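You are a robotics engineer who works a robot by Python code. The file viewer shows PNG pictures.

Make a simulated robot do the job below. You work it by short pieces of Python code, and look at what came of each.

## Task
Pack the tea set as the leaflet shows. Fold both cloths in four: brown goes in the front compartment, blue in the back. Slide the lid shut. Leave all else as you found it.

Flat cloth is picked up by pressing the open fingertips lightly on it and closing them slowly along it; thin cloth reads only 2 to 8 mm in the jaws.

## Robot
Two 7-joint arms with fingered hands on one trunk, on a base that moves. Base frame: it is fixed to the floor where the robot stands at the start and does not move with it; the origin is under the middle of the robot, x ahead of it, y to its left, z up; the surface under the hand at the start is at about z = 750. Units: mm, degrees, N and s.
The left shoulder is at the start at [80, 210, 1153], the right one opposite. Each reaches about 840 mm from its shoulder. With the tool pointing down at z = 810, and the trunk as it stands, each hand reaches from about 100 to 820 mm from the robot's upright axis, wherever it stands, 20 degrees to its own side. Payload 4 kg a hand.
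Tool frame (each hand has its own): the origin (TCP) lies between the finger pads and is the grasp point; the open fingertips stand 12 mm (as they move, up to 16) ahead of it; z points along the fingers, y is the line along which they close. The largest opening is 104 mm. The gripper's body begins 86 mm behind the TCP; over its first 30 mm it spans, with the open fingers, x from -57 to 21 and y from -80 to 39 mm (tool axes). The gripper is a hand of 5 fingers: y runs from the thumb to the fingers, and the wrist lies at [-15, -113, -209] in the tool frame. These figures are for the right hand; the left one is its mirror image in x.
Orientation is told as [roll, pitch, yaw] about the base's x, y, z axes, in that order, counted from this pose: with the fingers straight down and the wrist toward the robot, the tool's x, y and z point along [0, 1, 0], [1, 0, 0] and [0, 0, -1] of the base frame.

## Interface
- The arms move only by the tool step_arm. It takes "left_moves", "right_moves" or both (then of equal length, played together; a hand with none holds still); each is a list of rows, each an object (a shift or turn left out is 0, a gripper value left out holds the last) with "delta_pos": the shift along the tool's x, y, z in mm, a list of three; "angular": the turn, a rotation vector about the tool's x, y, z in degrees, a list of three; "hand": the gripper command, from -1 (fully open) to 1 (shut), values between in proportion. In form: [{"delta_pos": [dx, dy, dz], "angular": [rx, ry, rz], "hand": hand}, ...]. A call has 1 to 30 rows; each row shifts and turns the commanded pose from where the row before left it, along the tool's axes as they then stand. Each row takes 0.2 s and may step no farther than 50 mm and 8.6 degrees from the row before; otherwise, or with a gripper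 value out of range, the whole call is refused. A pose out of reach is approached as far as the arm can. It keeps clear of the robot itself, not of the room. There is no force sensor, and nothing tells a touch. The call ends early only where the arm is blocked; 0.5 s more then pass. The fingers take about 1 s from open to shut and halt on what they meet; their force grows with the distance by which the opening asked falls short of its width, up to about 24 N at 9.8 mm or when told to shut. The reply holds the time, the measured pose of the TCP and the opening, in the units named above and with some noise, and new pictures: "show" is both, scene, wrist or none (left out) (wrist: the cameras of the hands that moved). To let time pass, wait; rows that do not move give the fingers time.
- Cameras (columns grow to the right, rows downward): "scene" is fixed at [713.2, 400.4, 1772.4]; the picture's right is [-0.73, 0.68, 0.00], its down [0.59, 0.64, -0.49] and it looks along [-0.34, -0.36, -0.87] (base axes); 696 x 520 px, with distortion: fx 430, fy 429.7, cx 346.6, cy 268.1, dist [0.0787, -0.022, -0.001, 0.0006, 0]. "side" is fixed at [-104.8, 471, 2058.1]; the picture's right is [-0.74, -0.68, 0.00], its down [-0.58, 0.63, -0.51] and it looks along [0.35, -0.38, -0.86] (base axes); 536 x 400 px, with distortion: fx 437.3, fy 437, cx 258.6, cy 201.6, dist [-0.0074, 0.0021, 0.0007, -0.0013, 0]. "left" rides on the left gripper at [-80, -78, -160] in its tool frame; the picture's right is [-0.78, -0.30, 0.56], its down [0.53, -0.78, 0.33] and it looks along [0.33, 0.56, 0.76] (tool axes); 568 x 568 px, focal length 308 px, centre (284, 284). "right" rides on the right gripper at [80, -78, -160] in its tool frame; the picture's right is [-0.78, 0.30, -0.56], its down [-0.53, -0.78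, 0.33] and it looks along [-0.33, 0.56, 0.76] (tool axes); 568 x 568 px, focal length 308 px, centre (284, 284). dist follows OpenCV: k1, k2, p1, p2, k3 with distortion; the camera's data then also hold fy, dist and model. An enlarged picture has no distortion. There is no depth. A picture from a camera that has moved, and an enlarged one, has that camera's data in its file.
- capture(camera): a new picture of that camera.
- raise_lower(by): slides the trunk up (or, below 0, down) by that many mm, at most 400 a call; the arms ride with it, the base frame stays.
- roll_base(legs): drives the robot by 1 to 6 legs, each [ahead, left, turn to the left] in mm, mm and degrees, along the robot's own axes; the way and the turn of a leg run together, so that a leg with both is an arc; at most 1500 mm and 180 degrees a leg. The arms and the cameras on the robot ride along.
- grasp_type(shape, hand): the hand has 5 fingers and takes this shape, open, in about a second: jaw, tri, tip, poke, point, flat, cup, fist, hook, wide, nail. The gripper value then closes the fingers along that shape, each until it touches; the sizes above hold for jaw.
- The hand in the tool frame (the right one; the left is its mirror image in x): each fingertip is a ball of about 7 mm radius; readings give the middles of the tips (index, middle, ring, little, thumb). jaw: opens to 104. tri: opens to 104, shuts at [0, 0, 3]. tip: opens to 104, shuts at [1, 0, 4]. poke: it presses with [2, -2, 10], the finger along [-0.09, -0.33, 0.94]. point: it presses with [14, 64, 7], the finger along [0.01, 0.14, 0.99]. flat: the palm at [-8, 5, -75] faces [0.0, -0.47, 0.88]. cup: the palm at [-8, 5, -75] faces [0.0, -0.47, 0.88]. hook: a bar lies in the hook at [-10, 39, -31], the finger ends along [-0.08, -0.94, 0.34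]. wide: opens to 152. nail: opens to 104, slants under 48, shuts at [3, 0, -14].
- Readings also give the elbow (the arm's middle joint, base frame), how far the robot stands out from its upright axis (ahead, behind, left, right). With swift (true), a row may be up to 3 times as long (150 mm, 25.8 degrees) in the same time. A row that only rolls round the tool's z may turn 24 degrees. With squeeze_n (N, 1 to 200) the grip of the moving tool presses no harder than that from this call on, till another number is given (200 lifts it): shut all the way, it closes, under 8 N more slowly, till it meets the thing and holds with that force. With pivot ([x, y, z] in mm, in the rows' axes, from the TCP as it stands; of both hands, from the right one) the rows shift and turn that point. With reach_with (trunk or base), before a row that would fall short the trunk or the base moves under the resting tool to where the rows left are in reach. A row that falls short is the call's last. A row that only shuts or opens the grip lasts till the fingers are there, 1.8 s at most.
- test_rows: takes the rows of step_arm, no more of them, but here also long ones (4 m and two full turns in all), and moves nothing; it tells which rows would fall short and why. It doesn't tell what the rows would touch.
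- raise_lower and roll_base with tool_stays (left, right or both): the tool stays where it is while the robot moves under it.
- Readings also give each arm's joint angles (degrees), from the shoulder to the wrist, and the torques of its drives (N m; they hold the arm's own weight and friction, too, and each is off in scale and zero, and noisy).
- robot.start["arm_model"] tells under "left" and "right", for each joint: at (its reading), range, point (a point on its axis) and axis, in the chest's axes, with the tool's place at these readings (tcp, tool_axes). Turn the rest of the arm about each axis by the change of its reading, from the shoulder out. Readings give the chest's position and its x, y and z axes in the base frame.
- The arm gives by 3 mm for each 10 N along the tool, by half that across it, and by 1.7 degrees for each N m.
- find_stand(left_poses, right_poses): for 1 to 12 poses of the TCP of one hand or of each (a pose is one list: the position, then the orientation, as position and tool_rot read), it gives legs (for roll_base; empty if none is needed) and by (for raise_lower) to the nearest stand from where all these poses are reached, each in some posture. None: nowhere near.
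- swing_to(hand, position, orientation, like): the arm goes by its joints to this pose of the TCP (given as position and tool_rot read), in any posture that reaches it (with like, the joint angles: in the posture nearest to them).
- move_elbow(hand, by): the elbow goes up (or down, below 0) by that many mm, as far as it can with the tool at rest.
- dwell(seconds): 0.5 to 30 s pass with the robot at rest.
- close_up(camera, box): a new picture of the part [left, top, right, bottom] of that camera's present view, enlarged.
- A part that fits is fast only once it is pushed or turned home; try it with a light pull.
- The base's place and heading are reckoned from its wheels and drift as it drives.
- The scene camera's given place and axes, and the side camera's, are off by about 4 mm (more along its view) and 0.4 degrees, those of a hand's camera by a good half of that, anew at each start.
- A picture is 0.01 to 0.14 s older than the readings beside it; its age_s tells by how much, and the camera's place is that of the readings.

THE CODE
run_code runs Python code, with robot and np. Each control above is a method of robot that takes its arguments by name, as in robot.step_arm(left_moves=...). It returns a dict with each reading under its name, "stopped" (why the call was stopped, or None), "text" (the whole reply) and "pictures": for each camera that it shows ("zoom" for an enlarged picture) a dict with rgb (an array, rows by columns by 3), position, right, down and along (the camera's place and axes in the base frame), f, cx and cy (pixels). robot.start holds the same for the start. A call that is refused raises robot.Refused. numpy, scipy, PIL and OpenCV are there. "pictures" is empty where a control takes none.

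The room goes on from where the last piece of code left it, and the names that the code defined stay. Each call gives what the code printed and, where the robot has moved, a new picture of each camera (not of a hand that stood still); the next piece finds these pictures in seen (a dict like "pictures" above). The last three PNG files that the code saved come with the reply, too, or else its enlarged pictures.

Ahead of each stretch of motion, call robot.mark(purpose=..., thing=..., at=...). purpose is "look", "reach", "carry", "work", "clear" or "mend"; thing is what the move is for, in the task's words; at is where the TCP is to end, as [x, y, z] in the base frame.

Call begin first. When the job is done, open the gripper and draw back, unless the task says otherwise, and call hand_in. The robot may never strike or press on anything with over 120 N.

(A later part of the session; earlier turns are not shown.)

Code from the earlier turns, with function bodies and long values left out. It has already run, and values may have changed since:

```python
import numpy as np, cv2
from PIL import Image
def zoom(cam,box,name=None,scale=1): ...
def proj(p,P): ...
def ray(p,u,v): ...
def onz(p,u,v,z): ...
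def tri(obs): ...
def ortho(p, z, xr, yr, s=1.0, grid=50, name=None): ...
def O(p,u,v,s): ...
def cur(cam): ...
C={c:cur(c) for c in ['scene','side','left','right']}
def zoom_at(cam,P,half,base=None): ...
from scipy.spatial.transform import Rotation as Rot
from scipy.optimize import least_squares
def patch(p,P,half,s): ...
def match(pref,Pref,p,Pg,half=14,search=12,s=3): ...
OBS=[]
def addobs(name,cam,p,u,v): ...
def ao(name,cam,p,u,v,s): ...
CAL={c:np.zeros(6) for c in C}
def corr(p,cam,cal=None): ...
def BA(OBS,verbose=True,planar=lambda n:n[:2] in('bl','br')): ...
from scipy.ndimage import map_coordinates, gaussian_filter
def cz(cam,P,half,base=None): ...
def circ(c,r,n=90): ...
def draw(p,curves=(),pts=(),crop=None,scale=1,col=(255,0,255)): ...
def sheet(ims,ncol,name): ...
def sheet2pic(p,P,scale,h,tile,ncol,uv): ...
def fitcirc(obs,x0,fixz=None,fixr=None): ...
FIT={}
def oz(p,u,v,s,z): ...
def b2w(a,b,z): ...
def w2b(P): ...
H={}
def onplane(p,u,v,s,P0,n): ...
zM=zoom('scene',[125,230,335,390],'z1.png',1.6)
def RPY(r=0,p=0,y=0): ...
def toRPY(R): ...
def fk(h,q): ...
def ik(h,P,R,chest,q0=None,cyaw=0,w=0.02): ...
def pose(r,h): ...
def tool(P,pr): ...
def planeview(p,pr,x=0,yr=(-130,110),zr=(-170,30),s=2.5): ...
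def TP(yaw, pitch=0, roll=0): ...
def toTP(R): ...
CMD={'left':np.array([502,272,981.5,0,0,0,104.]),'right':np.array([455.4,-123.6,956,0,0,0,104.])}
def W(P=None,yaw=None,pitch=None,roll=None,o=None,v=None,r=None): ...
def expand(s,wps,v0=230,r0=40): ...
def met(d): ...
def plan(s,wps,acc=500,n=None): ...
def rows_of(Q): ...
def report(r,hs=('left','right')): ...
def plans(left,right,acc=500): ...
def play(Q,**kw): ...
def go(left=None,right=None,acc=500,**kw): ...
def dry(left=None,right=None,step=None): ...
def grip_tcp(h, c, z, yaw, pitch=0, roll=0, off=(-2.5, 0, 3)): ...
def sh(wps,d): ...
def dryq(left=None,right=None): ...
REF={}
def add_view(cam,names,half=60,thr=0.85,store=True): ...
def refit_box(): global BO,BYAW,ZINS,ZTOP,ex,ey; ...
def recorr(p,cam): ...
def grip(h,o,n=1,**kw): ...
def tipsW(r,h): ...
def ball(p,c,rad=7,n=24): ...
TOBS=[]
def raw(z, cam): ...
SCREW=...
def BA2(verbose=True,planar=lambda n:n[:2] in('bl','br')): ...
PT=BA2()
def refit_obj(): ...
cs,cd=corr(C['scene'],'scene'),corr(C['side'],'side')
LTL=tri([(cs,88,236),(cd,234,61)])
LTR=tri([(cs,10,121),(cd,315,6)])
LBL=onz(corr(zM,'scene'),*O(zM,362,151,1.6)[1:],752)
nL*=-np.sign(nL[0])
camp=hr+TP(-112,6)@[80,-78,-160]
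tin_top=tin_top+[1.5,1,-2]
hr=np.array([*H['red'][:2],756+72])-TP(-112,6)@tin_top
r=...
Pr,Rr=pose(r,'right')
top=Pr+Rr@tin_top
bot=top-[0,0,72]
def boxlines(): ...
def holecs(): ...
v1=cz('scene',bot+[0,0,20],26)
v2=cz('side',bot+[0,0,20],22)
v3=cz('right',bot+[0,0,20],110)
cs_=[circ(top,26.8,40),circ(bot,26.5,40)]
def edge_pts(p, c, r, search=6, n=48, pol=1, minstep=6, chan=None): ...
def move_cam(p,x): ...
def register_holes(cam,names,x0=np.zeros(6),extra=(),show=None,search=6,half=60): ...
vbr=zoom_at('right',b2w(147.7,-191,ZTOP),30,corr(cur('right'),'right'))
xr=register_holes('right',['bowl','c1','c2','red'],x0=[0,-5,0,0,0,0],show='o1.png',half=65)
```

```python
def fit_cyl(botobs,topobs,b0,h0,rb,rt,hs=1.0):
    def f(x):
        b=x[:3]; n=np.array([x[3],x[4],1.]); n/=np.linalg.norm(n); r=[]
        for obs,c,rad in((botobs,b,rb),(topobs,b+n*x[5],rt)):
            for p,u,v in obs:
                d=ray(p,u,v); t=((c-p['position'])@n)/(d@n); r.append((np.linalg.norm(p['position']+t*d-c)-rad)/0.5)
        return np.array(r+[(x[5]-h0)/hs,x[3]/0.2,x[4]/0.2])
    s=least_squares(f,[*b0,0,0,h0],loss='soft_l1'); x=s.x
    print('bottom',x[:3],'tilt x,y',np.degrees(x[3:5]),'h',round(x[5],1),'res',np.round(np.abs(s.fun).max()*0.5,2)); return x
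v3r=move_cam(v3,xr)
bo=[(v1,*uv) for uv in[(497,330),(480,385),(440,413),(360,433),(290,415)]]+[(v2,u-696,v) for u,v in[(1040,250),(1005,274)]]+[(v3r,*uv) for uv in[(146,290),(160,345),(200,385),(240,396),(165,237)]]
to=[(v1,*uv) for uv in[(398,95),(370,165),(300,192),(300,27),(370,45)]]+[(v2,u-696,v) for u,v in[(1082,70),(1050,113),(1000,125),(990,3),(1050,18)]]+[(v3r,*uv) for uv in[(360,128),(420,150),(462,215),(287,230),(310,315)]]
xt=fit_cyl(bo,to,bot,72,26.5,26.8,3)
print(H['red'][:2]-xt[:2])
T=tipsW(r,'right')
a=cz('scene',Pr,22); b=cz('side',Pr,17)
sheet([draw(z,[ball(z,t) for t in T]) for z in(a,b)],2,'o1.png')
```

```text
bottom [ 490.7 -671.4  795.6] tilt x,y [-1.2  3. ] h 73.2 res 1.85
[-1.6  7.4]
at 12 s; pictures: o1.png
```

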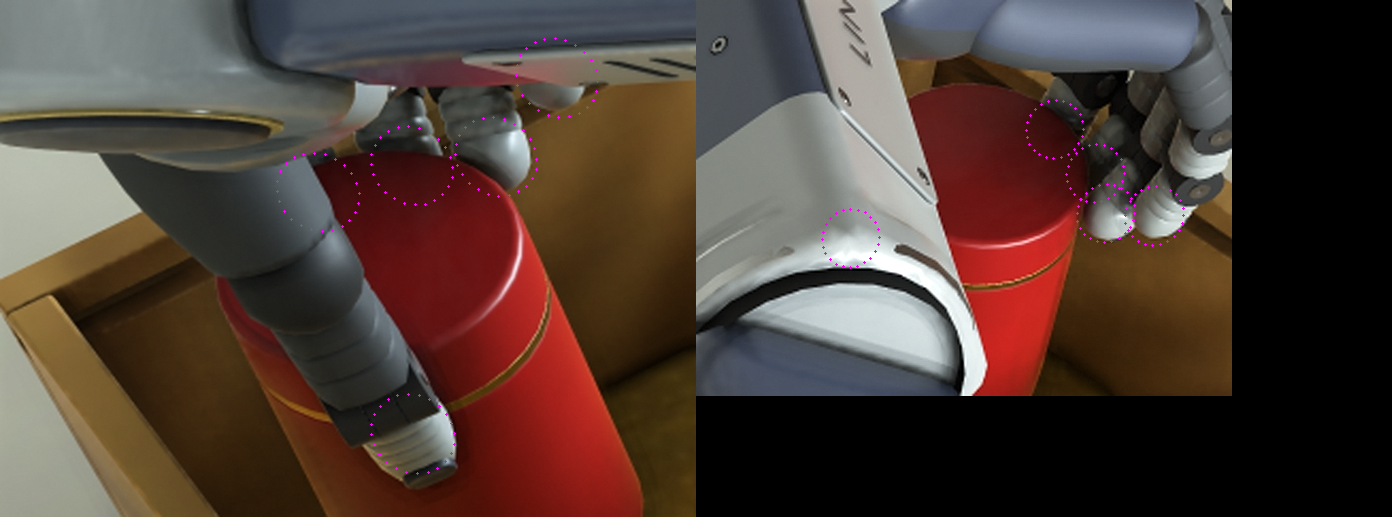

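```python
def sil_pts(p,b,n,rad,hs,score,side,search=6):
    # silhouette points of a cylinder; score(img) is high on the thing
    sc=gaussian_filter(score(p['rgb'].astype(np.float32)),0.7); out=[]
    for h in hs:
        c=b+n*h; d=c-p['position']; s=np.cross(d,n); s*=side/np.linalg.norm(s)
        rr=np.arange(rad-search,rad+search,0.1); uv=proj(p,c+rr[:,None]*s)
        if uv.min()<2 or uv[:,0].max()>sc.shape[1]-3 or uv[:,1].max()>sc.shape[0]-3: continue
        v=map_coordinates(sc,[uv[:,1],uv[:,0]],order=1); dd=v[:-8]-v[8:]; i=dd.argmax()
        if 0<i<len(dd)-1: out.append((p,*uv[i+4]))
    return out
def fit_axis(obs,b,rad,fixr=False):
    def f(x):
        c=np.array([x[0],x[1],b[2]]); n=np.array([x[2],x[3],1.]); r=[]
        for p,u,v in obs:
            m=np.cross(ray(p,u,v),n); r.append((abs((c-p['position'])@m)/np.linalg.norm(m)-x[4])/0.3)
        return np.array(r+[(x[4]-rad)/0.5,x[2]/0.2,x[3]/0.2])
    s=least_squares(f,[b[0],b[1],0,0,rad],loss='cauchy'); x=s.x
    print('axis at z',round(b[2],1),x[:2],'tilt',np.degrees(x[2:4]),'r',round(x[4],2),'med res',round(np.median(np.abs(s.fun))*0.3,2),len(obs)); return x
red=lambda im:(im[...,0]-im[...,1])/(im[...,0]+im[...,1]+10)
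up=np.array([0,0,1.]); b=np.array([490.5,-670,796.])
obs=[]
for p,side,hs in[(v1,1,range(8,50,4)),(v1,-1,range(8,50,4)),(v2,1,range(8,50,4)),(v3r,-1,range(8,50,4))]: obs+=sil_pts(p,b,up,26.5,hs,red,side)
xa=fit_axis(obs,b,26.5)
ims=[]
for p in(v1,v2,v3r):
    im=draw(p,[circ([*xa[:2],797],xa[4],40)])
    for q,u,v in obs:
        if q is p: cv2.circle(im,(int(u),int(v)),2,(0,255,255),-1)
    ims.append(im)
sheet(ims,3,'o1.png'); print(H['red'][:2]-xa[:2])
```

```text
axis at z 796.0 [ 490.9 -672.5] tilt [-1.2  3. ] r 27.34 med res 0.16 43
[-1.7  8.5]
at 12 s; pictures: none, as the robot has not moved
```

View /workdir/runs/start0/o1.png

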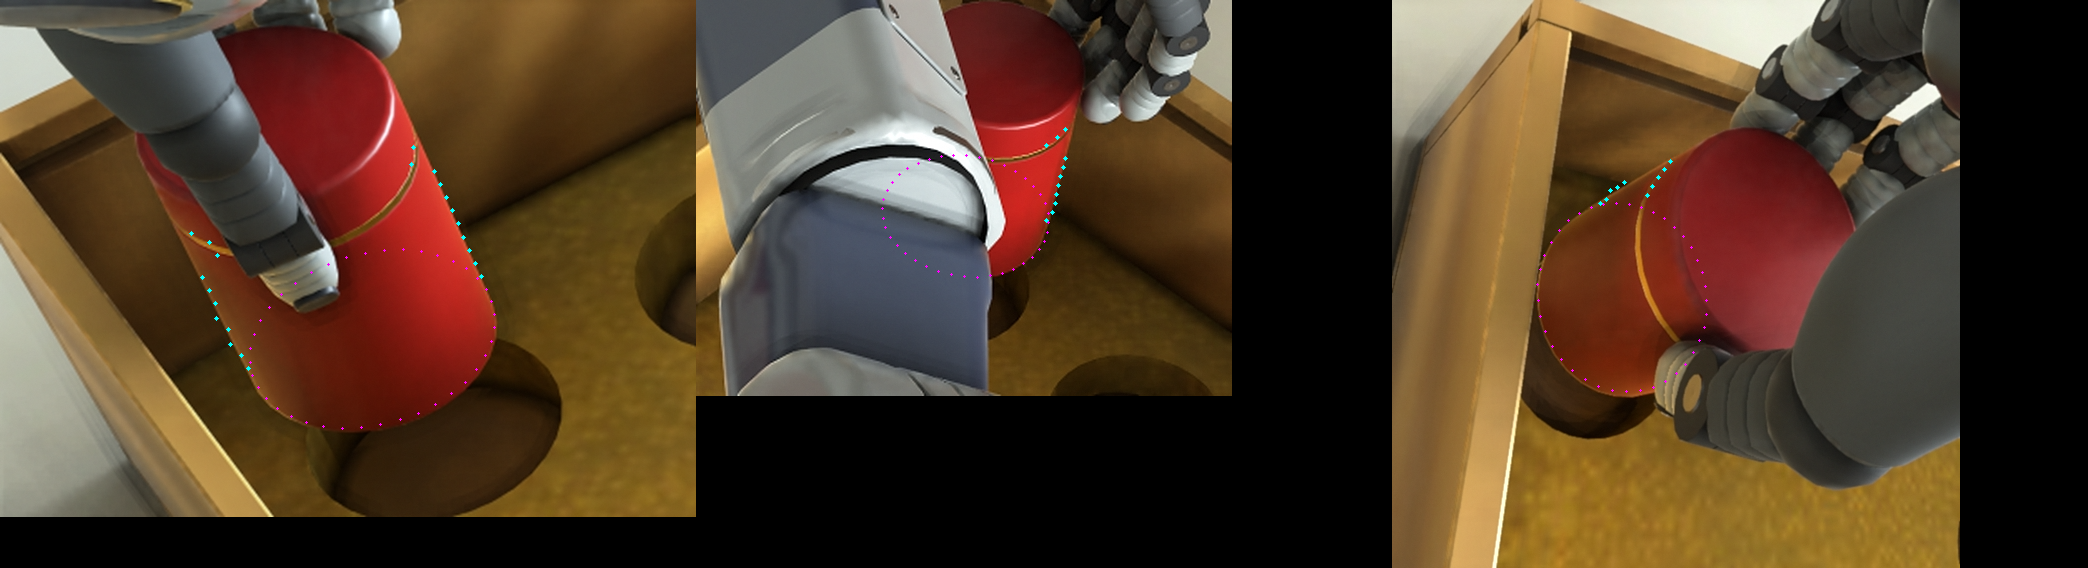

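```python
def retarget(h,b,n,tgt):
    # commanded pose that takes the held thing's point b (axis n) to tgt, upright
    n=np.array(n,float); n/=np.linalg.norm(n); ax=np.cross(n,[0,0,1.]); Rc=Rot.from_rotvec(ax).as_matrix()
    P=np.array(tgt)+Rc@(CMD[h][:3]-b); o=toTP(Rc@TP(*CMD[h][3:6]))
    o[0]+=360*np.round((CMD[h][3]-o[0])/360)
    return P,o
b=np.array([490.8,-672.2,795.5])
P,o=retarget('right',b,[np.radians(-1.2),np.radians(2.8),1],[*H['red'][:2],778]); print(P,o)
r=go(right=[W(P+[0,0,7],*o,v=60,r=5),W(P,v=50)])
b=np.array([*H['red'][:2],778])
v1=cz('scene',b+[0,0,25],26); v2=cz('side',b+[0,0,25],22); v3=move_cam(cz('right',b+[0,0,20],110),xr)
obs=[]
for p,side,hs in[(v1,1,range(6,42,3)),(v1,-1,range(6,42,3)),(v2,1,range(6,42,3)),(v2,-1,range(6,42,3))]: obs+=sil_pts(p,b,up,27,hs,red,side,4)
xa=fit_axis(obs,b,27)
sheet([draw(v,[circ(b,27,40)]+holecs()) for v in(v1,v2,v3)],3,'o1.png'); print(H['red'][:2]-xa[:2])
```

```text
[ 491.5 -662.6  841.1] [-111.8    3.9   -2.2]
right P [ 491.  -662.7  841.8] ypr [-111.7    3.7   -2.4] err [-0.5 -0.1  0.7] [0.2 0.2 0.1] open 45.6 q [31.4, 64.1, 27.3, 21.4, -65.0, -74.2, 78.0] el [307.4, -340.3, 1058.3]
t 13.1 chest [3.8, 0.2, 1208.2] base [-0.3, 2.7, 0.0] stopped None
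axis at z 778.0 [ 489.  -659.6] tilt [-0.9 -4.4] r 27.23 med res 0.14 48
[ 0.1 -4.4]
at 13 s; pictures: scene, right, side
```

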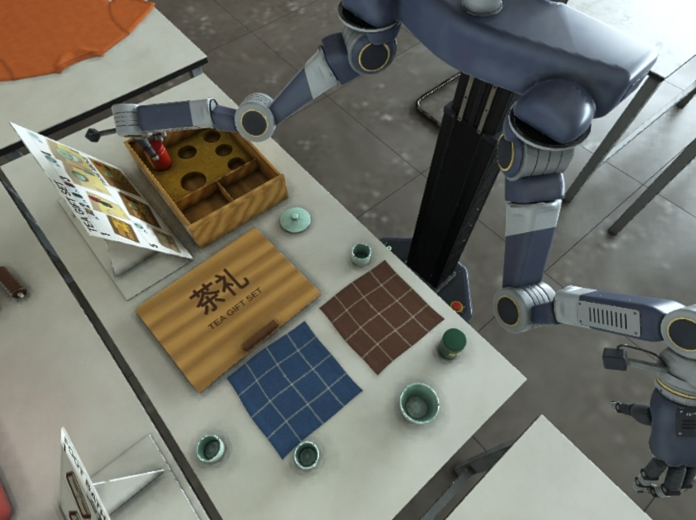

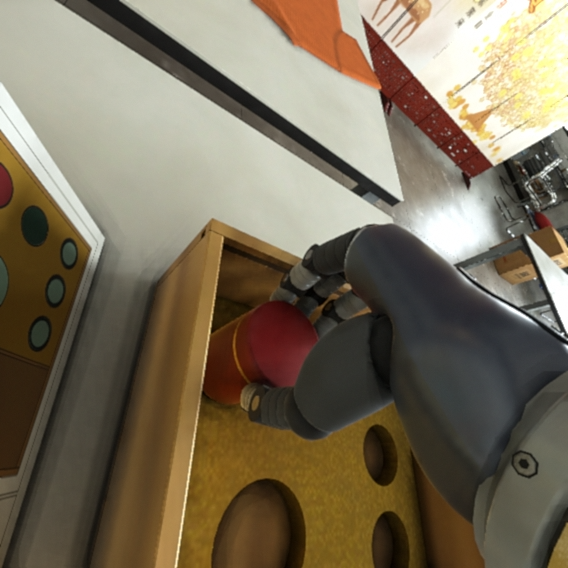

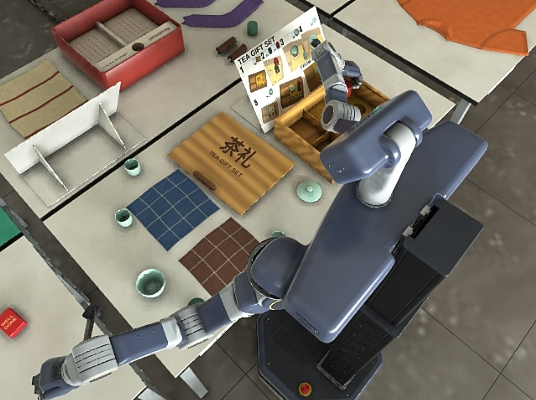

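View /workdir/runs/start0/o1.png

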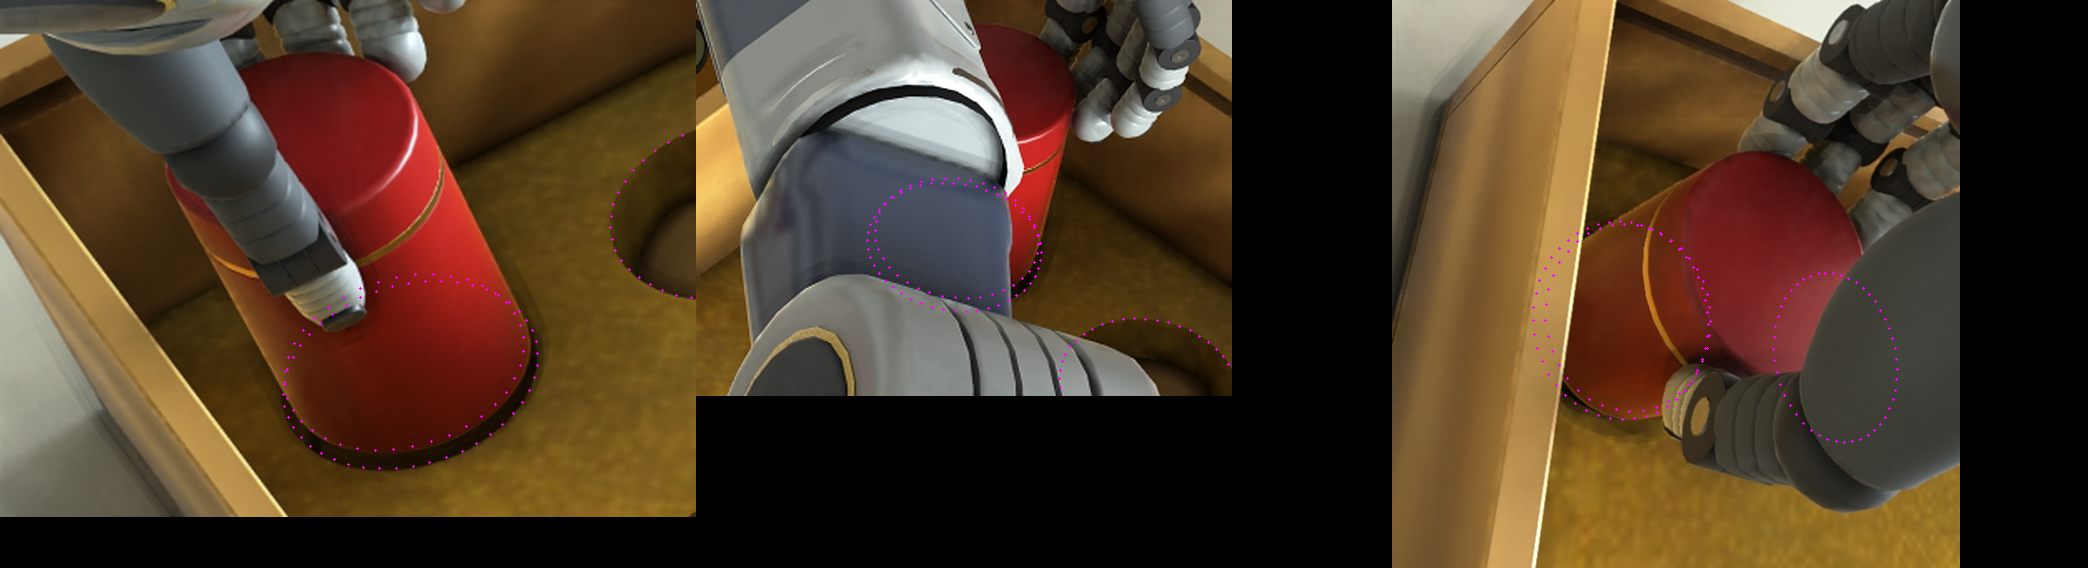

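```python
tq0=np.array(r['right_joint torques'])
r=go(right=[W(CMD['right'][:3]+[0,-0.6,-22.5],v=40)])
print(tq0,r['right_joint torques'],r['right_fingertips'])
b=np.array([*H['red'][:2],756])
v1=cz('scene',b+[0,0,40],26); v3=move_cam(cz('right',b+[0,0,40],110),xr)
sheet([draw(v,[circ(b+[0,0,72],26.8,40)]+holecs()) for v in(v1,v3)],2,'o1.png')
```

```text
right P [ 493.1 -665.8  833.6] ypr [-111.6    5.    -1.7] err [ 1.6 -2.6 15. ] [-1.2 -0.   0.2] open 40.8 q [32.9, 65.6, 25.8, 15.2, -66.4, -71.6, 82.7] el [307.2, -345.3, 1070.7]
t 14.3 chest [1.0, 2.5, 1208.1] base [-0.3, 2.7, 0.0] stopped None
[ 1.5 19.7 -1.4  5.  -1.2  0.2  0.1] [2.44, 5.53, 1.25, -0.85, 1.64, -0.31, -0.15] [[5.2, 24.5, 3.8], [-11.1, 19.3, -0.2], [-26.9, 19.5, -0.6], [-43.3, 22.0, -12.5], [0.3, -33.4, 2.3]]
at 14 s; pictures: scene, right, side, o1.png
```

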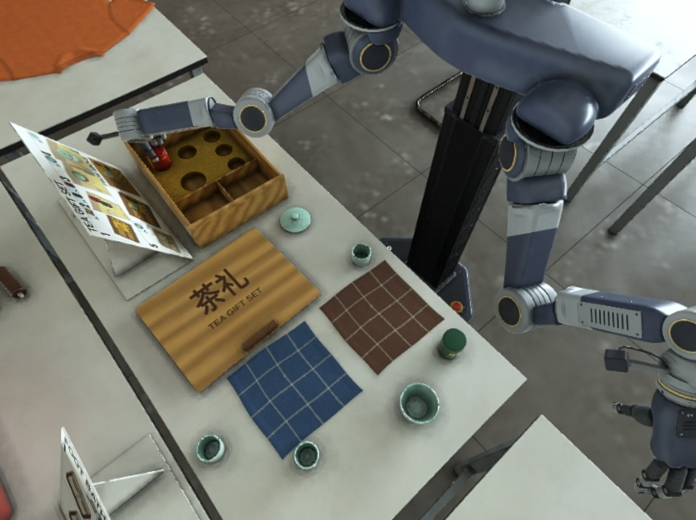

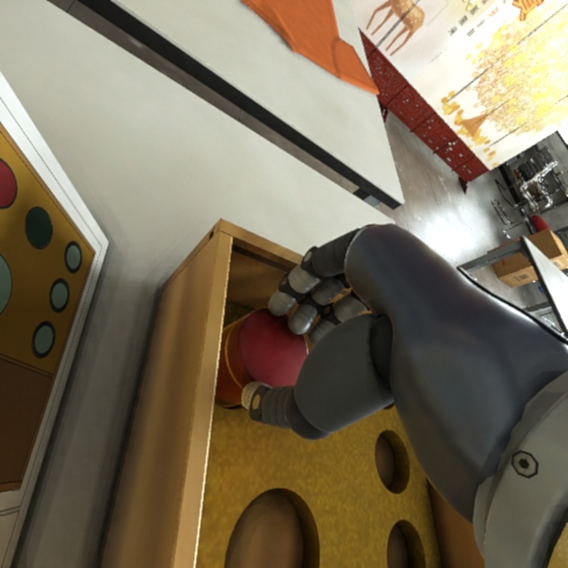

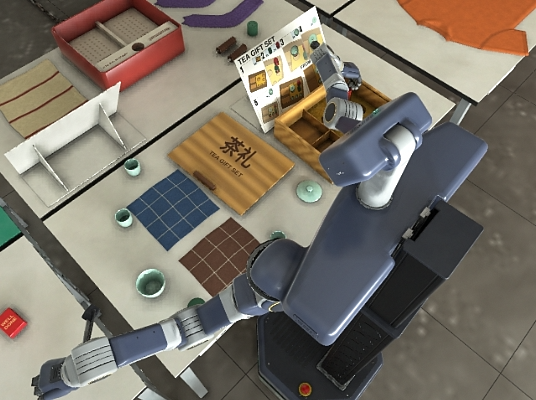

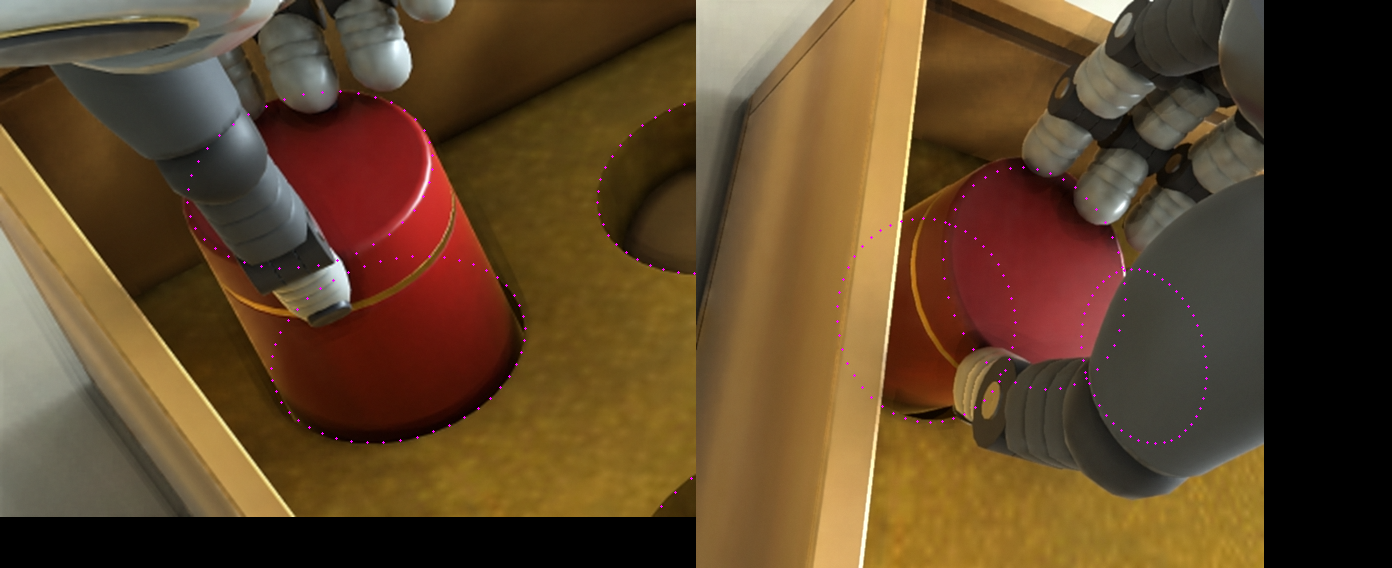

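```python
robot.mark(purpose='clear',thing='red tea tin',at=[490,-660,920])
r=go(right=[W([491,-661,845],o=52,v=70,r=5),W([488,-655,905],v=150)])
gg=grip_tcp('right',FIT['green'],803,60,0,off=(-3.5,-1,3)); print(gg)
wg=[W([470,-590,945],-100,0,0,r=60),W([430,-100,960],-10,o=70,r=120),W(gg+[10,-15,110],58,o=82,r=40),W(gg+[0,0,45],60,v=160)]
print(dryq(right=wg+[W(gg)]))
v1=cz('scene',b+[0,0,40],40); v2=cz('side',b+[0,0,40],30)
sheet([draw(v,[circ(b+[0,0,72],26.8,40)]+holecs()+boxlines()) for v in(v1,v2)],2,'o1.png')
```

```text
right P [ 487.6 -656.4  905.3] ypr [-111.6    3.8   -2.3] err [-0.4 -1.4  0.3] [0.1 0.1 0.2] open 51.8 q [27.6, 64.6, 29.6, 34.7, -65.0, -81.6, 68.0] el [318.6, -323.4, 1062.7]
t 16.0 chest [3.5, 0.9, 1207.5] base [-0.3, 2.7, 0.0] stopped None
[280.9 315.2 806. ]
27 rows: every row is in reach
at 16 s; pictures: scene, right, side, o1.png
```

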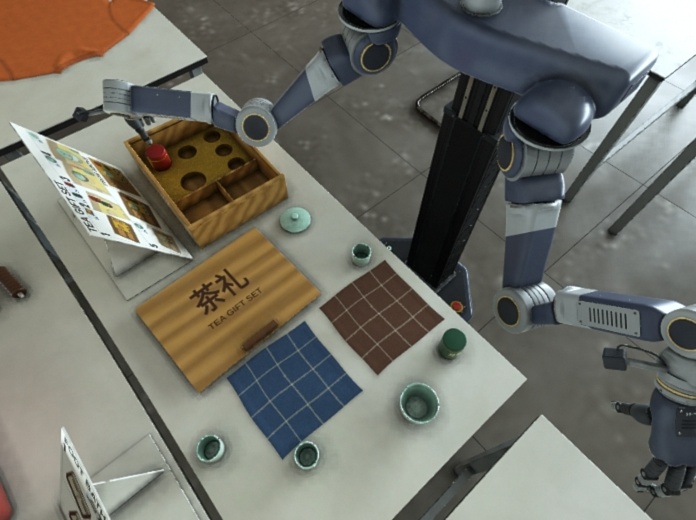

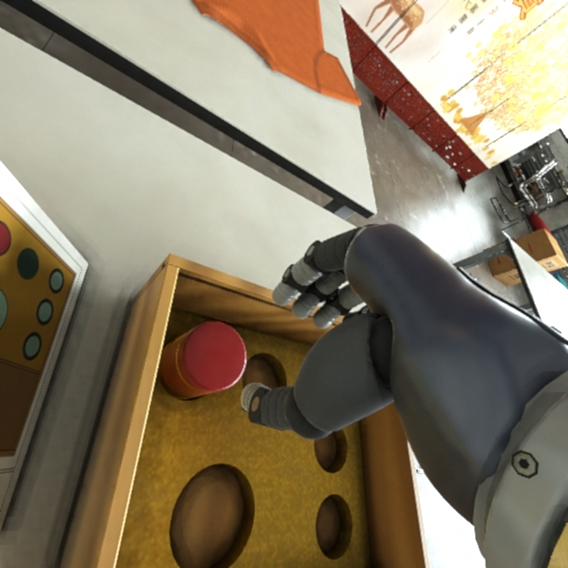

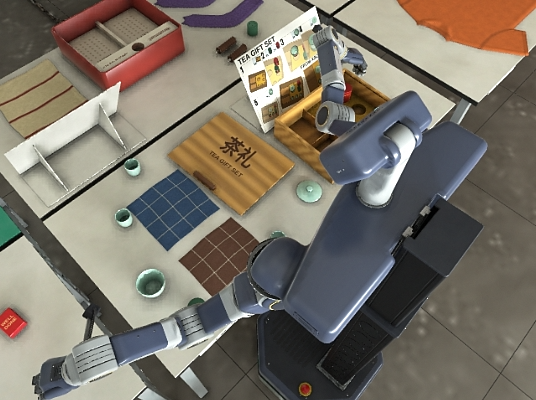

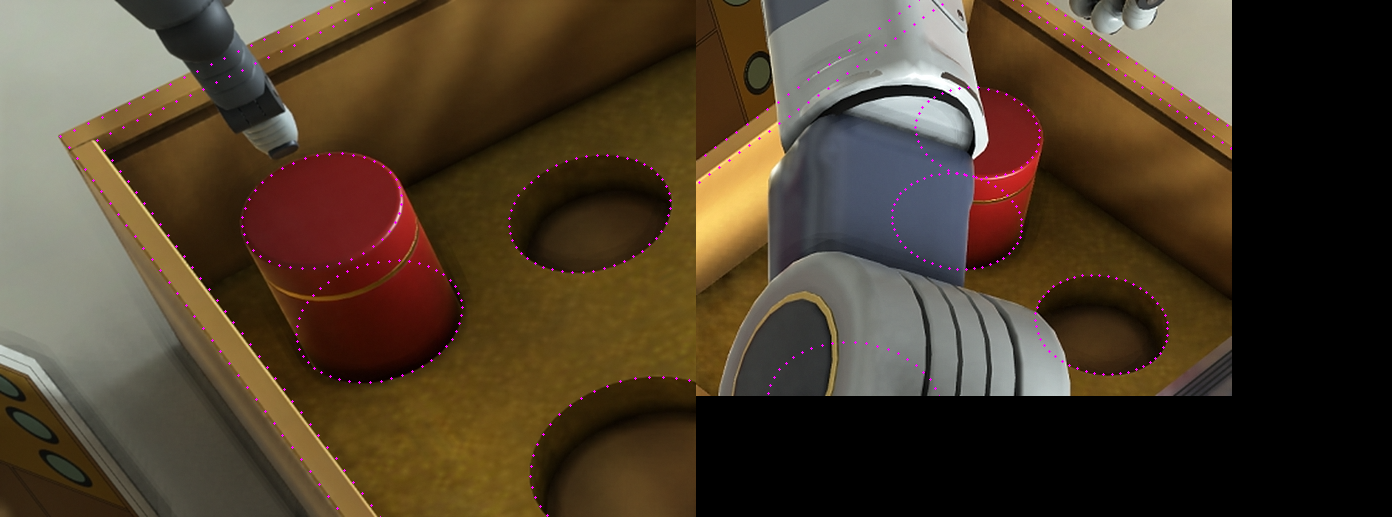

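```python
def add_hole_view(x,names,cam='right'):
    p=cur(cam); q=move_cam(corr(p,cam),x)
    for n in names: addobs('h_'+n,cam,p,*proj(q,H[n][:3]))
sc0=corr(C['scene'],'scene')
# the holes' true centres as the scene camera sees them
OBS[:]=[o for o in OBS if not(o[0][:2]=='h_' and o[1]=='scene')]
for n in H: addobs('h_'+n,'scene',C['scene'],*proj(sc0,H[n][:3]))
xr2=register_holes('right',['bowl','c1','c2','green'],x0=xr,half=65)
add_hole_view(xr2,['bowl','c1','c2','green'])
vb=zoom_at('right',b2w(147.7,-191,ZTOP),30,corr(cur('right'),'right'))
Image.fromarray(draw(move_cam(corr(vb,'right'),xr2),pts=[b2w(147.7,-191,ZTOP)])).save('o1.png')
robot.mark(purpose='reach',thing='green tea tin',at=list(map(float,gg)))
r=go(right=wg)
```

```text
camera shift [ 0.8 -3.9 -2.2] turn [-0.22, -0.07, 0.07] median res 0.19168369749185032 {'bowl': 38, 'c1': 48, 'c2': 32, 'green': 31}
right P [281.6 316.2 851.5] ypr [60.1 -0.3 -0.1] err [0.7 1.  0.5] [-0.3  0.1  0.1] open 83.0 q [-63.5, 37.4, -10.0, 69.6, -2.2, -70.6, 13.5] el [157.1, -62.7, 957.9]
t 22.2 chest [2.2, 3.4, 1206.9] base [-0.3, 2.7, 0.0] stopped None
at 22 s; pictures: scene, right, side, o1.png
```

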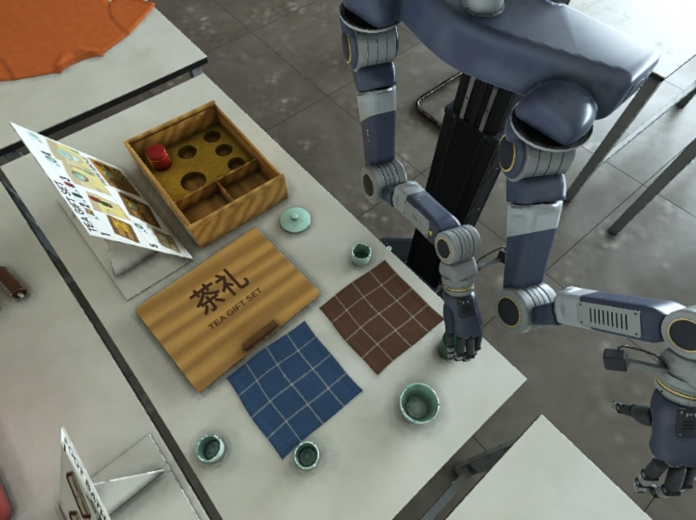

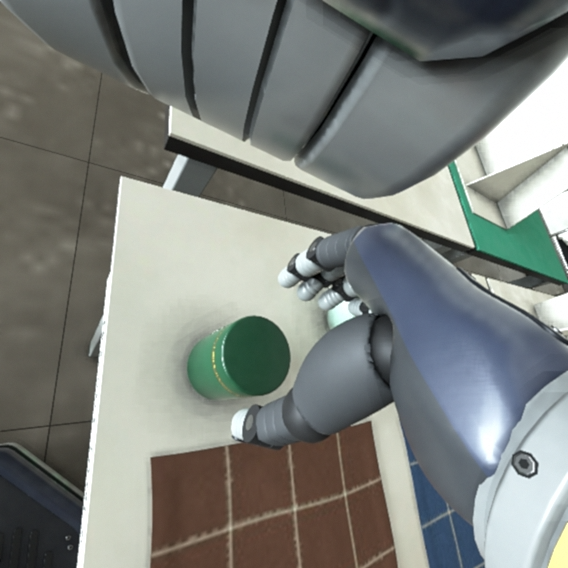

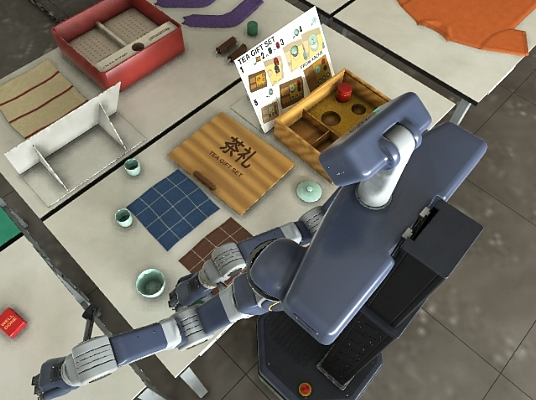

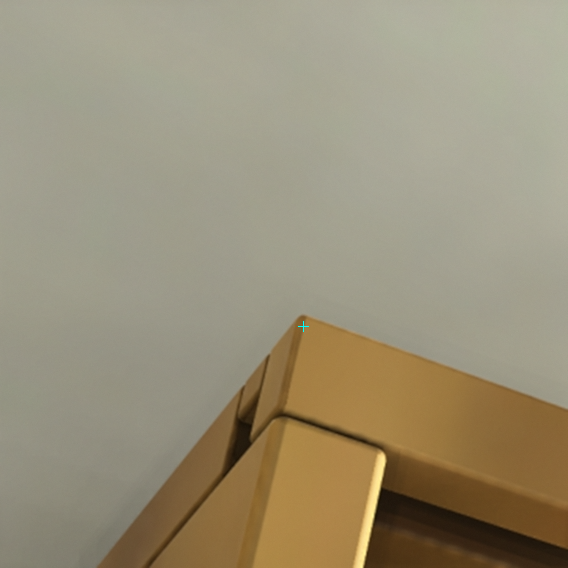

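```python
addobs('bx_br','right',vb,303,315)
# more brown-cloth marks, now fully seen by the scene camera at the earlier stop
def add_feat(n,P,base_pic):
    REF[n]=(base_pic,*proj(corr(base_pic,'scene'),P)); addobs(n,'scene',base_pic,*REF[n][1:]); PT[n]=np.array(P,float)
for n in('br4','br5','br6'):
    p,u,v=REF[n]; PT[n]=onz(corr(p,'scene'),u,v,750.8)
for n,P in(('br7',[345,187,750.8]),('br8',[285,195,750.8])):
    add_feat(n,np.array(P),zoom_at('scene',P,58,sc0))
o_=add_view('right',[n for n in REF if n[:2]=='br' and n not in('br6',)]+['bl6','bl7'],half=70,thr=0.8)
Pr,Rr=pose(r,'right')
def screw_view(h,r,cam,half):
    P,R=pose(r,h); m=np.array([1,1,1] if h=='right' else [-1,1,1])
    Wp={k:P+R@(SCREW[k]*m) for k in 'ABCD'}
    z=zoom_at(cam,np.mean(list(Wp.values()),0),half,corr(C[cam],cam)); return z,Wp
z1_,Wp=screw_view('right',r,'scene',20); z2_,_=screw_view('right',r,'side',16)
pr=cz('right',Pr-[0,0,40],110)
sheet([draw(corr(z1_,'scene'),pts=Wp.values()),draw(corr(z2_,'side'),pts=Wp.values()),draw(pr,[circ([*FIT['green'][:2],822],26.8,40),circ([*FIT['green'][:2],750],27,40)])],2,'o1.png')
```

```text
br7 [ 5.1 -2.2] 1.0
br8 [ 4.5 -2.2] 0.99
bl7 [ 6.3 -2.3] 0.88
at 22 s; pictures: o1.png
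```

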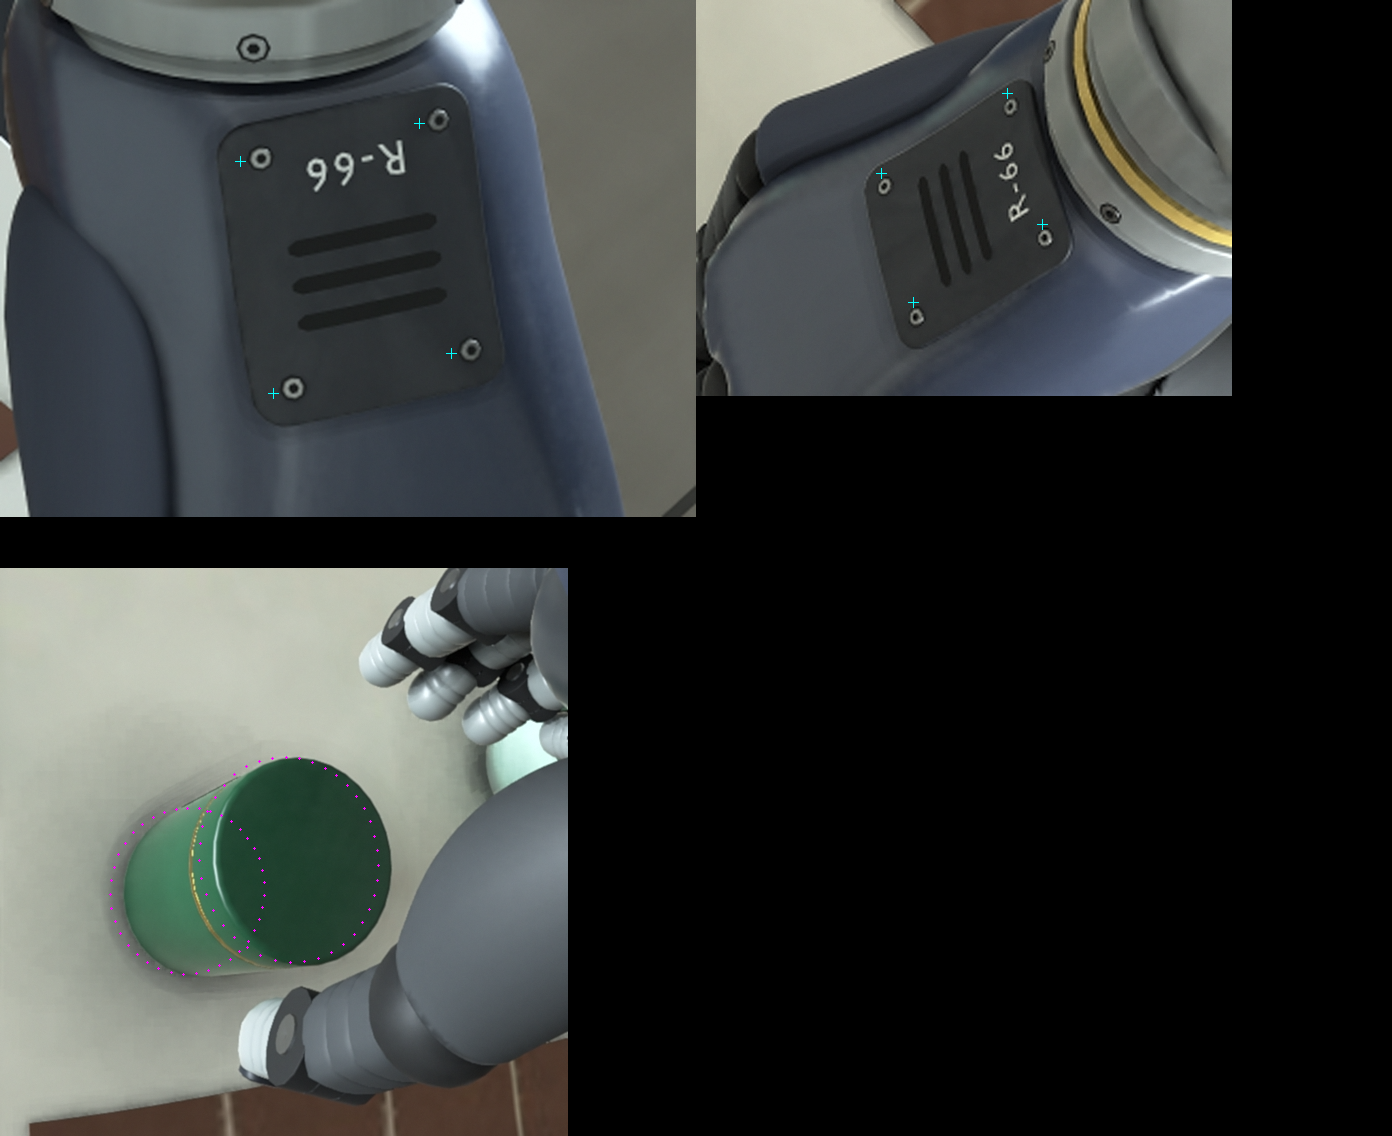

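```python
for n,uv in zip('ABCD',[(260,158),(438,119),(470,349),(293,387)]): TOBS.append(('R'+n,'scene',z1_,*uv,(Pr,Rr),None))
for n,uv in zip('ABCD',[(1010,106),(1045,237),(916,316),(884,186)]): TOBS.append(('R'+n,'side',z2_,uv[0]-696,uv[1],(Pr,Rr),None))
rp=raw(pr,'right'); ft=np.array(r['right_fingertips'])
for i,uv in((0,(384,662)),(1,(432,696)),(2,(486,721))): TOBS.append(('tip','right',rp,uv[0],uv[1]-568,(Pr,Rr),ft[i]))
# fingertips seen over the red hole (pose of that stop)
pr_red=(np.array([491.9,-669.8,860.1]),TP(-111.8,6.0,0.1)); ftr=np.array([[5.9,28.8,3.7],[-11.4,30.0,4.2],[-27.2,22.7,-0.4],[-43.3,25.1,-13.2],[-0.3,-33.8,2.2]])
DELTA={}
def BA3(verbose=True,planar=lambda n:n[:2] in('bl','br')):
    names=sorted({o[0] for o in OBS if sum(1 for q in OBS if q[0]==o[0])>1})
    obs=[o for o in OBS if o[0] in names]
    X0=np.array([tri([(corr(p,c),u,v) for n,c,p,u,v in obs if n==m])[0] for m in names])
    cams=['scene','side','left','right']
    sig={'scene':[4,4,6,.4,.4,.4],'side':[4,4,6,.4,.4,.4],'left':[2.2,2.2,3,.25,.25,.25],'right':[2.2,2.2,3,.25,.25,.25]}
    idx={n:i for i,n in enumerate(names)}; stops=[]
    def sid(cp):
        for i,s in enumerate(stops):
            if np.linalg.norm(s-cp)<4: return i
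        stops.append(cp); return len(stops)-1
    so=[sid(p['position']) if c in('left','right') else -1 for n,c,p,u,v in obs]
    stt=[sid(P+R@np.array([-80 if n[0]=='L' else 80,-78,-160])) for n,c,p,u,v,(P,R),loc in TOBS]
    ns=len(stops)
    def f(x,detail=False):
        cal={c:x[6*i:6*i+6] for i,c in enumerate(cams)}; zt=x[24]; dz=x[25]; sc=x[26:38].reshape(4,3); dl=x[38:38+3*ns].reshape(-1,3); X=x[38+3*ns:].reshape(-1,3)
        r=[cal[c]/np.array(sig[c]) for c in cams]+[dl.ravel()/1.8]; cache={}
        def cc(p,c):
            key=(c,tuple(p['position']),tuple(p['along']))
            if key not in cache: cache[key]=corr(p,c,cal[c])
            q=dict(p); b=cache[key]
            for k in('position','right','down','along'): q[k]=b[k]
            return q
        for (n,c,p,u,v),s_ in zip(obs,so):
            q=cc(p,c); P=X[idx[n]]-(dl[s_] if s_>=0 else 0); d=(P-q['position'])@q['along']
            r.append((proj(q,P)-[u,v])*d/q['f']/(0.4 if c in('scene','side') else 0.7))
        for (n,c,p,u,v,(P,R),loc),s_ in zip(TOBS,stt):
            if loc is None: l=sc['ABCD'.index(n[1])]*([1,1,1] if n[0]=='R' else [-1,1,1]); s=0.5
            else: l=loc+[0,0,dz]; s=1.3
            q=cc(p,c); Wp=P+R@l+(dl[s_] if c in('scene','side') else 0); d=(Wp-q['position'])@q['along']
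            e=(proj(q,Wp)-[u,v])*d/q['f']; r.append(e/s)
            if detail and np.abs(e).max()>1: print(n,c,e,end='; ')
        r.append(np.array([(X[idx[n]][2]-zt)/0.5 for n in names if planar(n)]))
        r.append(np.array([(zt-751.5)/3,dz/2]))
        return np.concatenate(r)
    x0=np.concatenate([CAL[c] for c in cams]+[[751.5,0],np.array([SCREW[k] for k in 'ABCD']).ravel(),np.zeros(3*ns),X0.ravel()])
    s=least_squares(f,x0,loss='soft_l1',f_scale=2,max_nfev=15)
    for i,c in enumerate(cams): CAL[c]=s.x[6*i:6*i+6]
    for i,k in enumerate('ABCD'): SCREW[k]=s.x[26+3*i:29+3*i]
    X=s.x[38+3*ns:].reshape(-1,3)
    f(s.x,True); print('\nrms',np.sqrt(np.mean(s.fun**2)),'zt',s.x[24],'dz',s.x[25])
    for c in cams: print(c,[round(float(v),2) for v in CAL[c]])
    for i in range(ns): print('stop',stops[i],'true-reading',s.x[38+3*i:41+3*i])
    return {n:X[idx[n]] for n in names}
old=dict(PT); PT.update(BA3())
for n in('bl4','br0','lt2','bx_bl','bx_br','h_red','h_c1'): print(n,PT[n],PT[n]-old.get(n,PT[n]))
refit_box(); refit_obj()
pr2=corr(rp,'right')
x,e=fitcirc([(pr2,u,v-568) for u,v in[(298,757),(391,865),(305,966),(214,870),(360,787),(365,940)]],FIT['green'],fixz=822); print('green by hand camera',x,e)
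```

```text
tip scene [-1.8 -0.7]; tip right [ 1.2 -0.4]; tip side [2.5 0.5]; tip right [0.2 2. ]; tip right [-1.2 -0.1]; tip right [-1.1 -1.2]; 
rms 0.39647707312870506 zt 752.3217312072879 dz -0.3427357758531404
scene [-0.08, -4.21, -3.11, 0.14, 0.05, -0.25]
side [-1.1, 1.49, 4.33, -0.08, -0.05, 0.15]
left [0.21, -1.21, 3.09, -0.04, -0.05, -0.15]
right [2.35, 0.93, 3.23, 0.05, 0.12, -0.04]
stop [ 423.7  192.4 1143.3] true-reading [ 0.3  0.1 -0.3]
stop [ 379.2  -40.9 1115.6] true-reading [-0.1 -0.7 -0.2]
stop [ 221.1    2.6 1006.3] true-reading [1.6 0.8 0. ]
stop [ 601.4 -605.3 1057. ] true-reading [-0.4 -0.8 -0.1]
stop [ 173.1  289.9 1011.1] true-reading [-0.4  0.1 -0. ]
stop [217.3   1.2 963.6] true-reading [-0.5  0.8  1.3]
stop [ 317.2  519.8 1184. ] true-reading [-0.1 -0.2 -1.1]
bl4 [622.4 118.3 752.4] [ 0.9 -0.4  1.4]
br0 [403.2 124.3 752.3] [1.2 0.2 1.4]
lt2 [ 586.3 -138.   770.5] [0.2 0.8 2.2]
bx_bl [ 571.  -346.   852.2] [-0.2  1.5  1.9]
bx_br [ 541.4 -726.2  852.7] [-0.9  2.9  2.1]
h_red [ 488.5 -661.3  776. ] [-0.6  3.2  2.7]
h_c1 [ 322.  -515.4  776.6] [0. 0. 0.]
[ 409.1 -524.6    0. ] -4.4514209338937345 852.4977662107367
red [ 488.4 -661.5  775.8   28.7] [  89.7 -130.3  775.8]
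green [ 405.2 -655.1  775.8   28.7] [   6.2 -130.4  775.8]
c3 [ 310.8 -659.7  775.8   26.4] [ -87.5 -142.3  775.8]
c2 [ 316.  -588.2  775.8   26.4] [-87.8 -70.6 775.8]
bowl [ 455.5 -544.7  775.8   37.4] [ 47.9 -16.4 775.8]
c1 [ 321.6 -516.2  775.8   26.6] [-87.8   1.6 775.8]
red [ 261.5 -120.9  820.    27. ] 1.8
green [285.  312.4 820.   27.2] 1.2
bowl [448.  353.1 807.2  41.7] 0.7
cup1 [265.  -20.1 792.   25.4] 1.2
cup2 [696.9 263.6 792.   25.9] 0.9
cup3 [837.5 112.6 792.   25.4] 1.2
blid [ 314.6 -243.1  758.4   43.7] 2.1
green by hand camera [286.5 312.6 822.   27.3] 0.20347803257899955
at 22 s; pictures: none, as the robot has not moved
```

```python
gg=grip_tcp('right',[286,312.5],804,60,0,off=(-3.5,-1,3)); print(gg)
r=go(right=[W(gg-[0.5,0.8,0],o=76,v=120)])
r=grip('right',42,squeeze_n=12)
Pr,Rr=pose(r,'right')
pr=cz('right',Pr-[0,0,20],110); v1=cz('scene',Pr-[0,0,20],30)
cs_=[circ([286,312.5,823],26.8,40),circ([286,312.5,751],27,40)]
sheet([draw(pr,cs_),draw(v1,cs_)],2,'o1.png')
```

```text
[283.5 315.1 807. ]
right P [281.4 312.8 807.7] ypr [60.1 -0.4 -0.1] err [-1.6 -1.5  0.7] [-0.4  0.1  0.1] open 75.1 q [-63.3, 34.5, -10.4, 65.3, -2.8, -63.4, 14.2] el [153.1, -73.6, 948.4]
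t 23.3 chest [2.2, 3.4, 1206.9] base [-0.3, 2.7, 0.0] stopped None
right P [281.4 313.  808. ] ypr [60.1 -0.3 -0.1] err [-1.6 -1.3  1. ] [-0.3  0.1  0.1] open 46.3 q [-63.3, 34.5, -10.4, 65.4, -2.8, -63.4, 14.2] el [153.1, -73.6, 948.4]
t 24.7 chest [2.2, 3.4, 1206.9] base [-0.3, 2.7, 0.0] stopped None
right [[5.9, 30.8, 3.8], [-11.3, 31.3, 3.6], [-27.6, 24.4, 1.1], [-43.6, 26.3, -12.0], [-0.1, -32.5, 2.9]]
at 25 s; pictures: scene, right, side, o1.png
```

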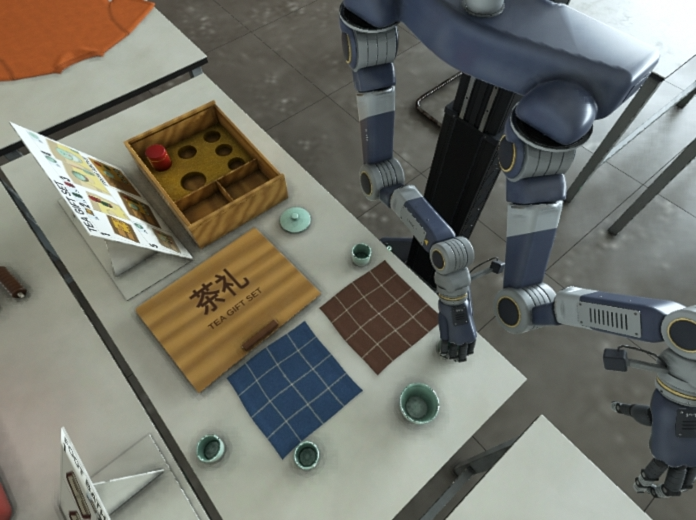

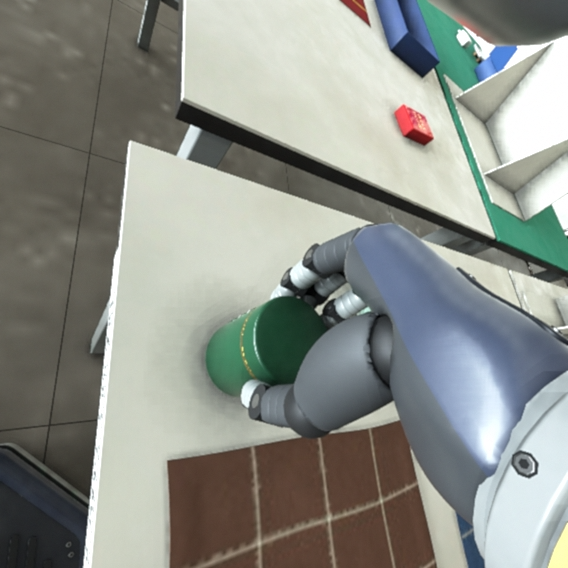

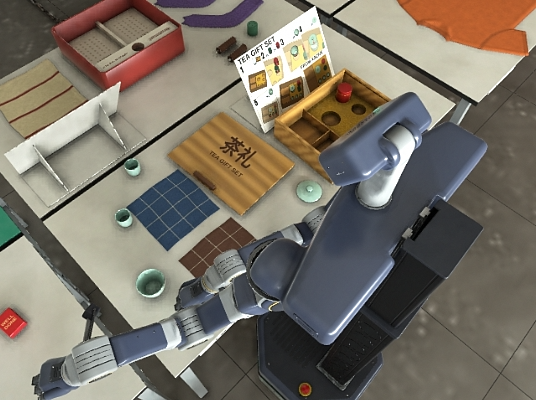

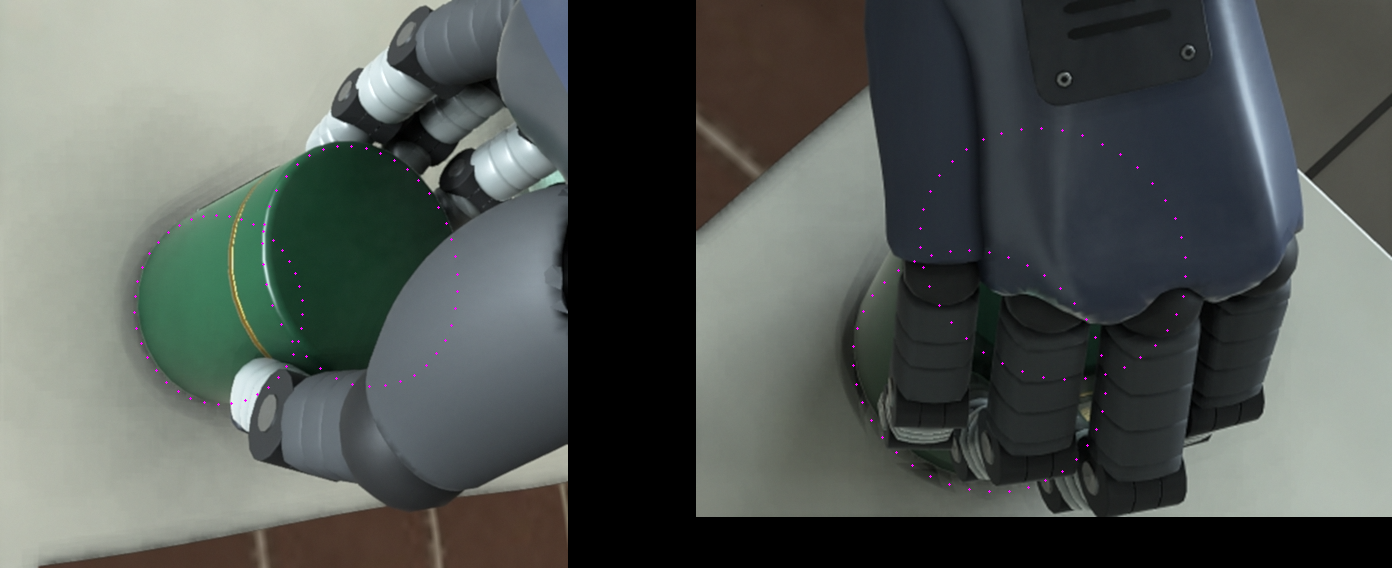

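```python
tb=tool(np.array([286,312.8,751.]),(Pr,Rr)); print(tb)
hg=np.array([*H['green'][:2],757])-TP(14,0)@tb; print(hg)
w=[W(CMD['right'][:3]+[12,-12,70],v=180),W([420,-60,945],30,r=120),W(hg+[0,30,125],14,r=50),W(hg+[0,0,70],r=10),W(hg+[0,0,28],v=130)]
print(dryq(right=w+[W(hg)]))
robot.mark(purpose='carry',thing='green tea tin',at=list(map(float,hg)))
r=go(right=w); print(r['right_fingertips'])
Pr,Rr=pose(r,'right'); b=Pr+Rr@tb; print(b)
v1=cz('scene',b+[0,0,20],26); v2=cz('side',b+[0,0,20],22); v3=cz('right',b+[0,0,10],110)
sheet([draw(v,[circ(b,27,40)]+holecs()+boxlines()) for v in(v1,v2,v3)],2,'o1.png')
```

```text
[-4.   2.4 57. ]
[ 401.9 -651.9  814. ]
28 rows: every row is in reach
right P [ 401.4 -652.9  841.1] ypr [14.3  0.1  0.1] err [-0.5 -1.  -0.9] [ 0.1 -0.1  0.3] open 45.3 q [60.3, 54.5, 17.6, 39.5, 22.8, -89.4, -85.0] el [199.6, -409.5, 1016.1]
t 31.1 chest [3.0, -0.7, 1208.2] base [-0.3, 2.7, 0.0] stopped None
[[6.4, 29.6, 3.5], [-10.8, 29.6, 4.1], [-28.3, 22.3, 1.3], [-43.6, 26.3, -12.0], [0.3, -34.2, 2.9]]
[ 404.8 -656.   784.1]
at 31 s; pictures: scene, right, side, o1.png
```

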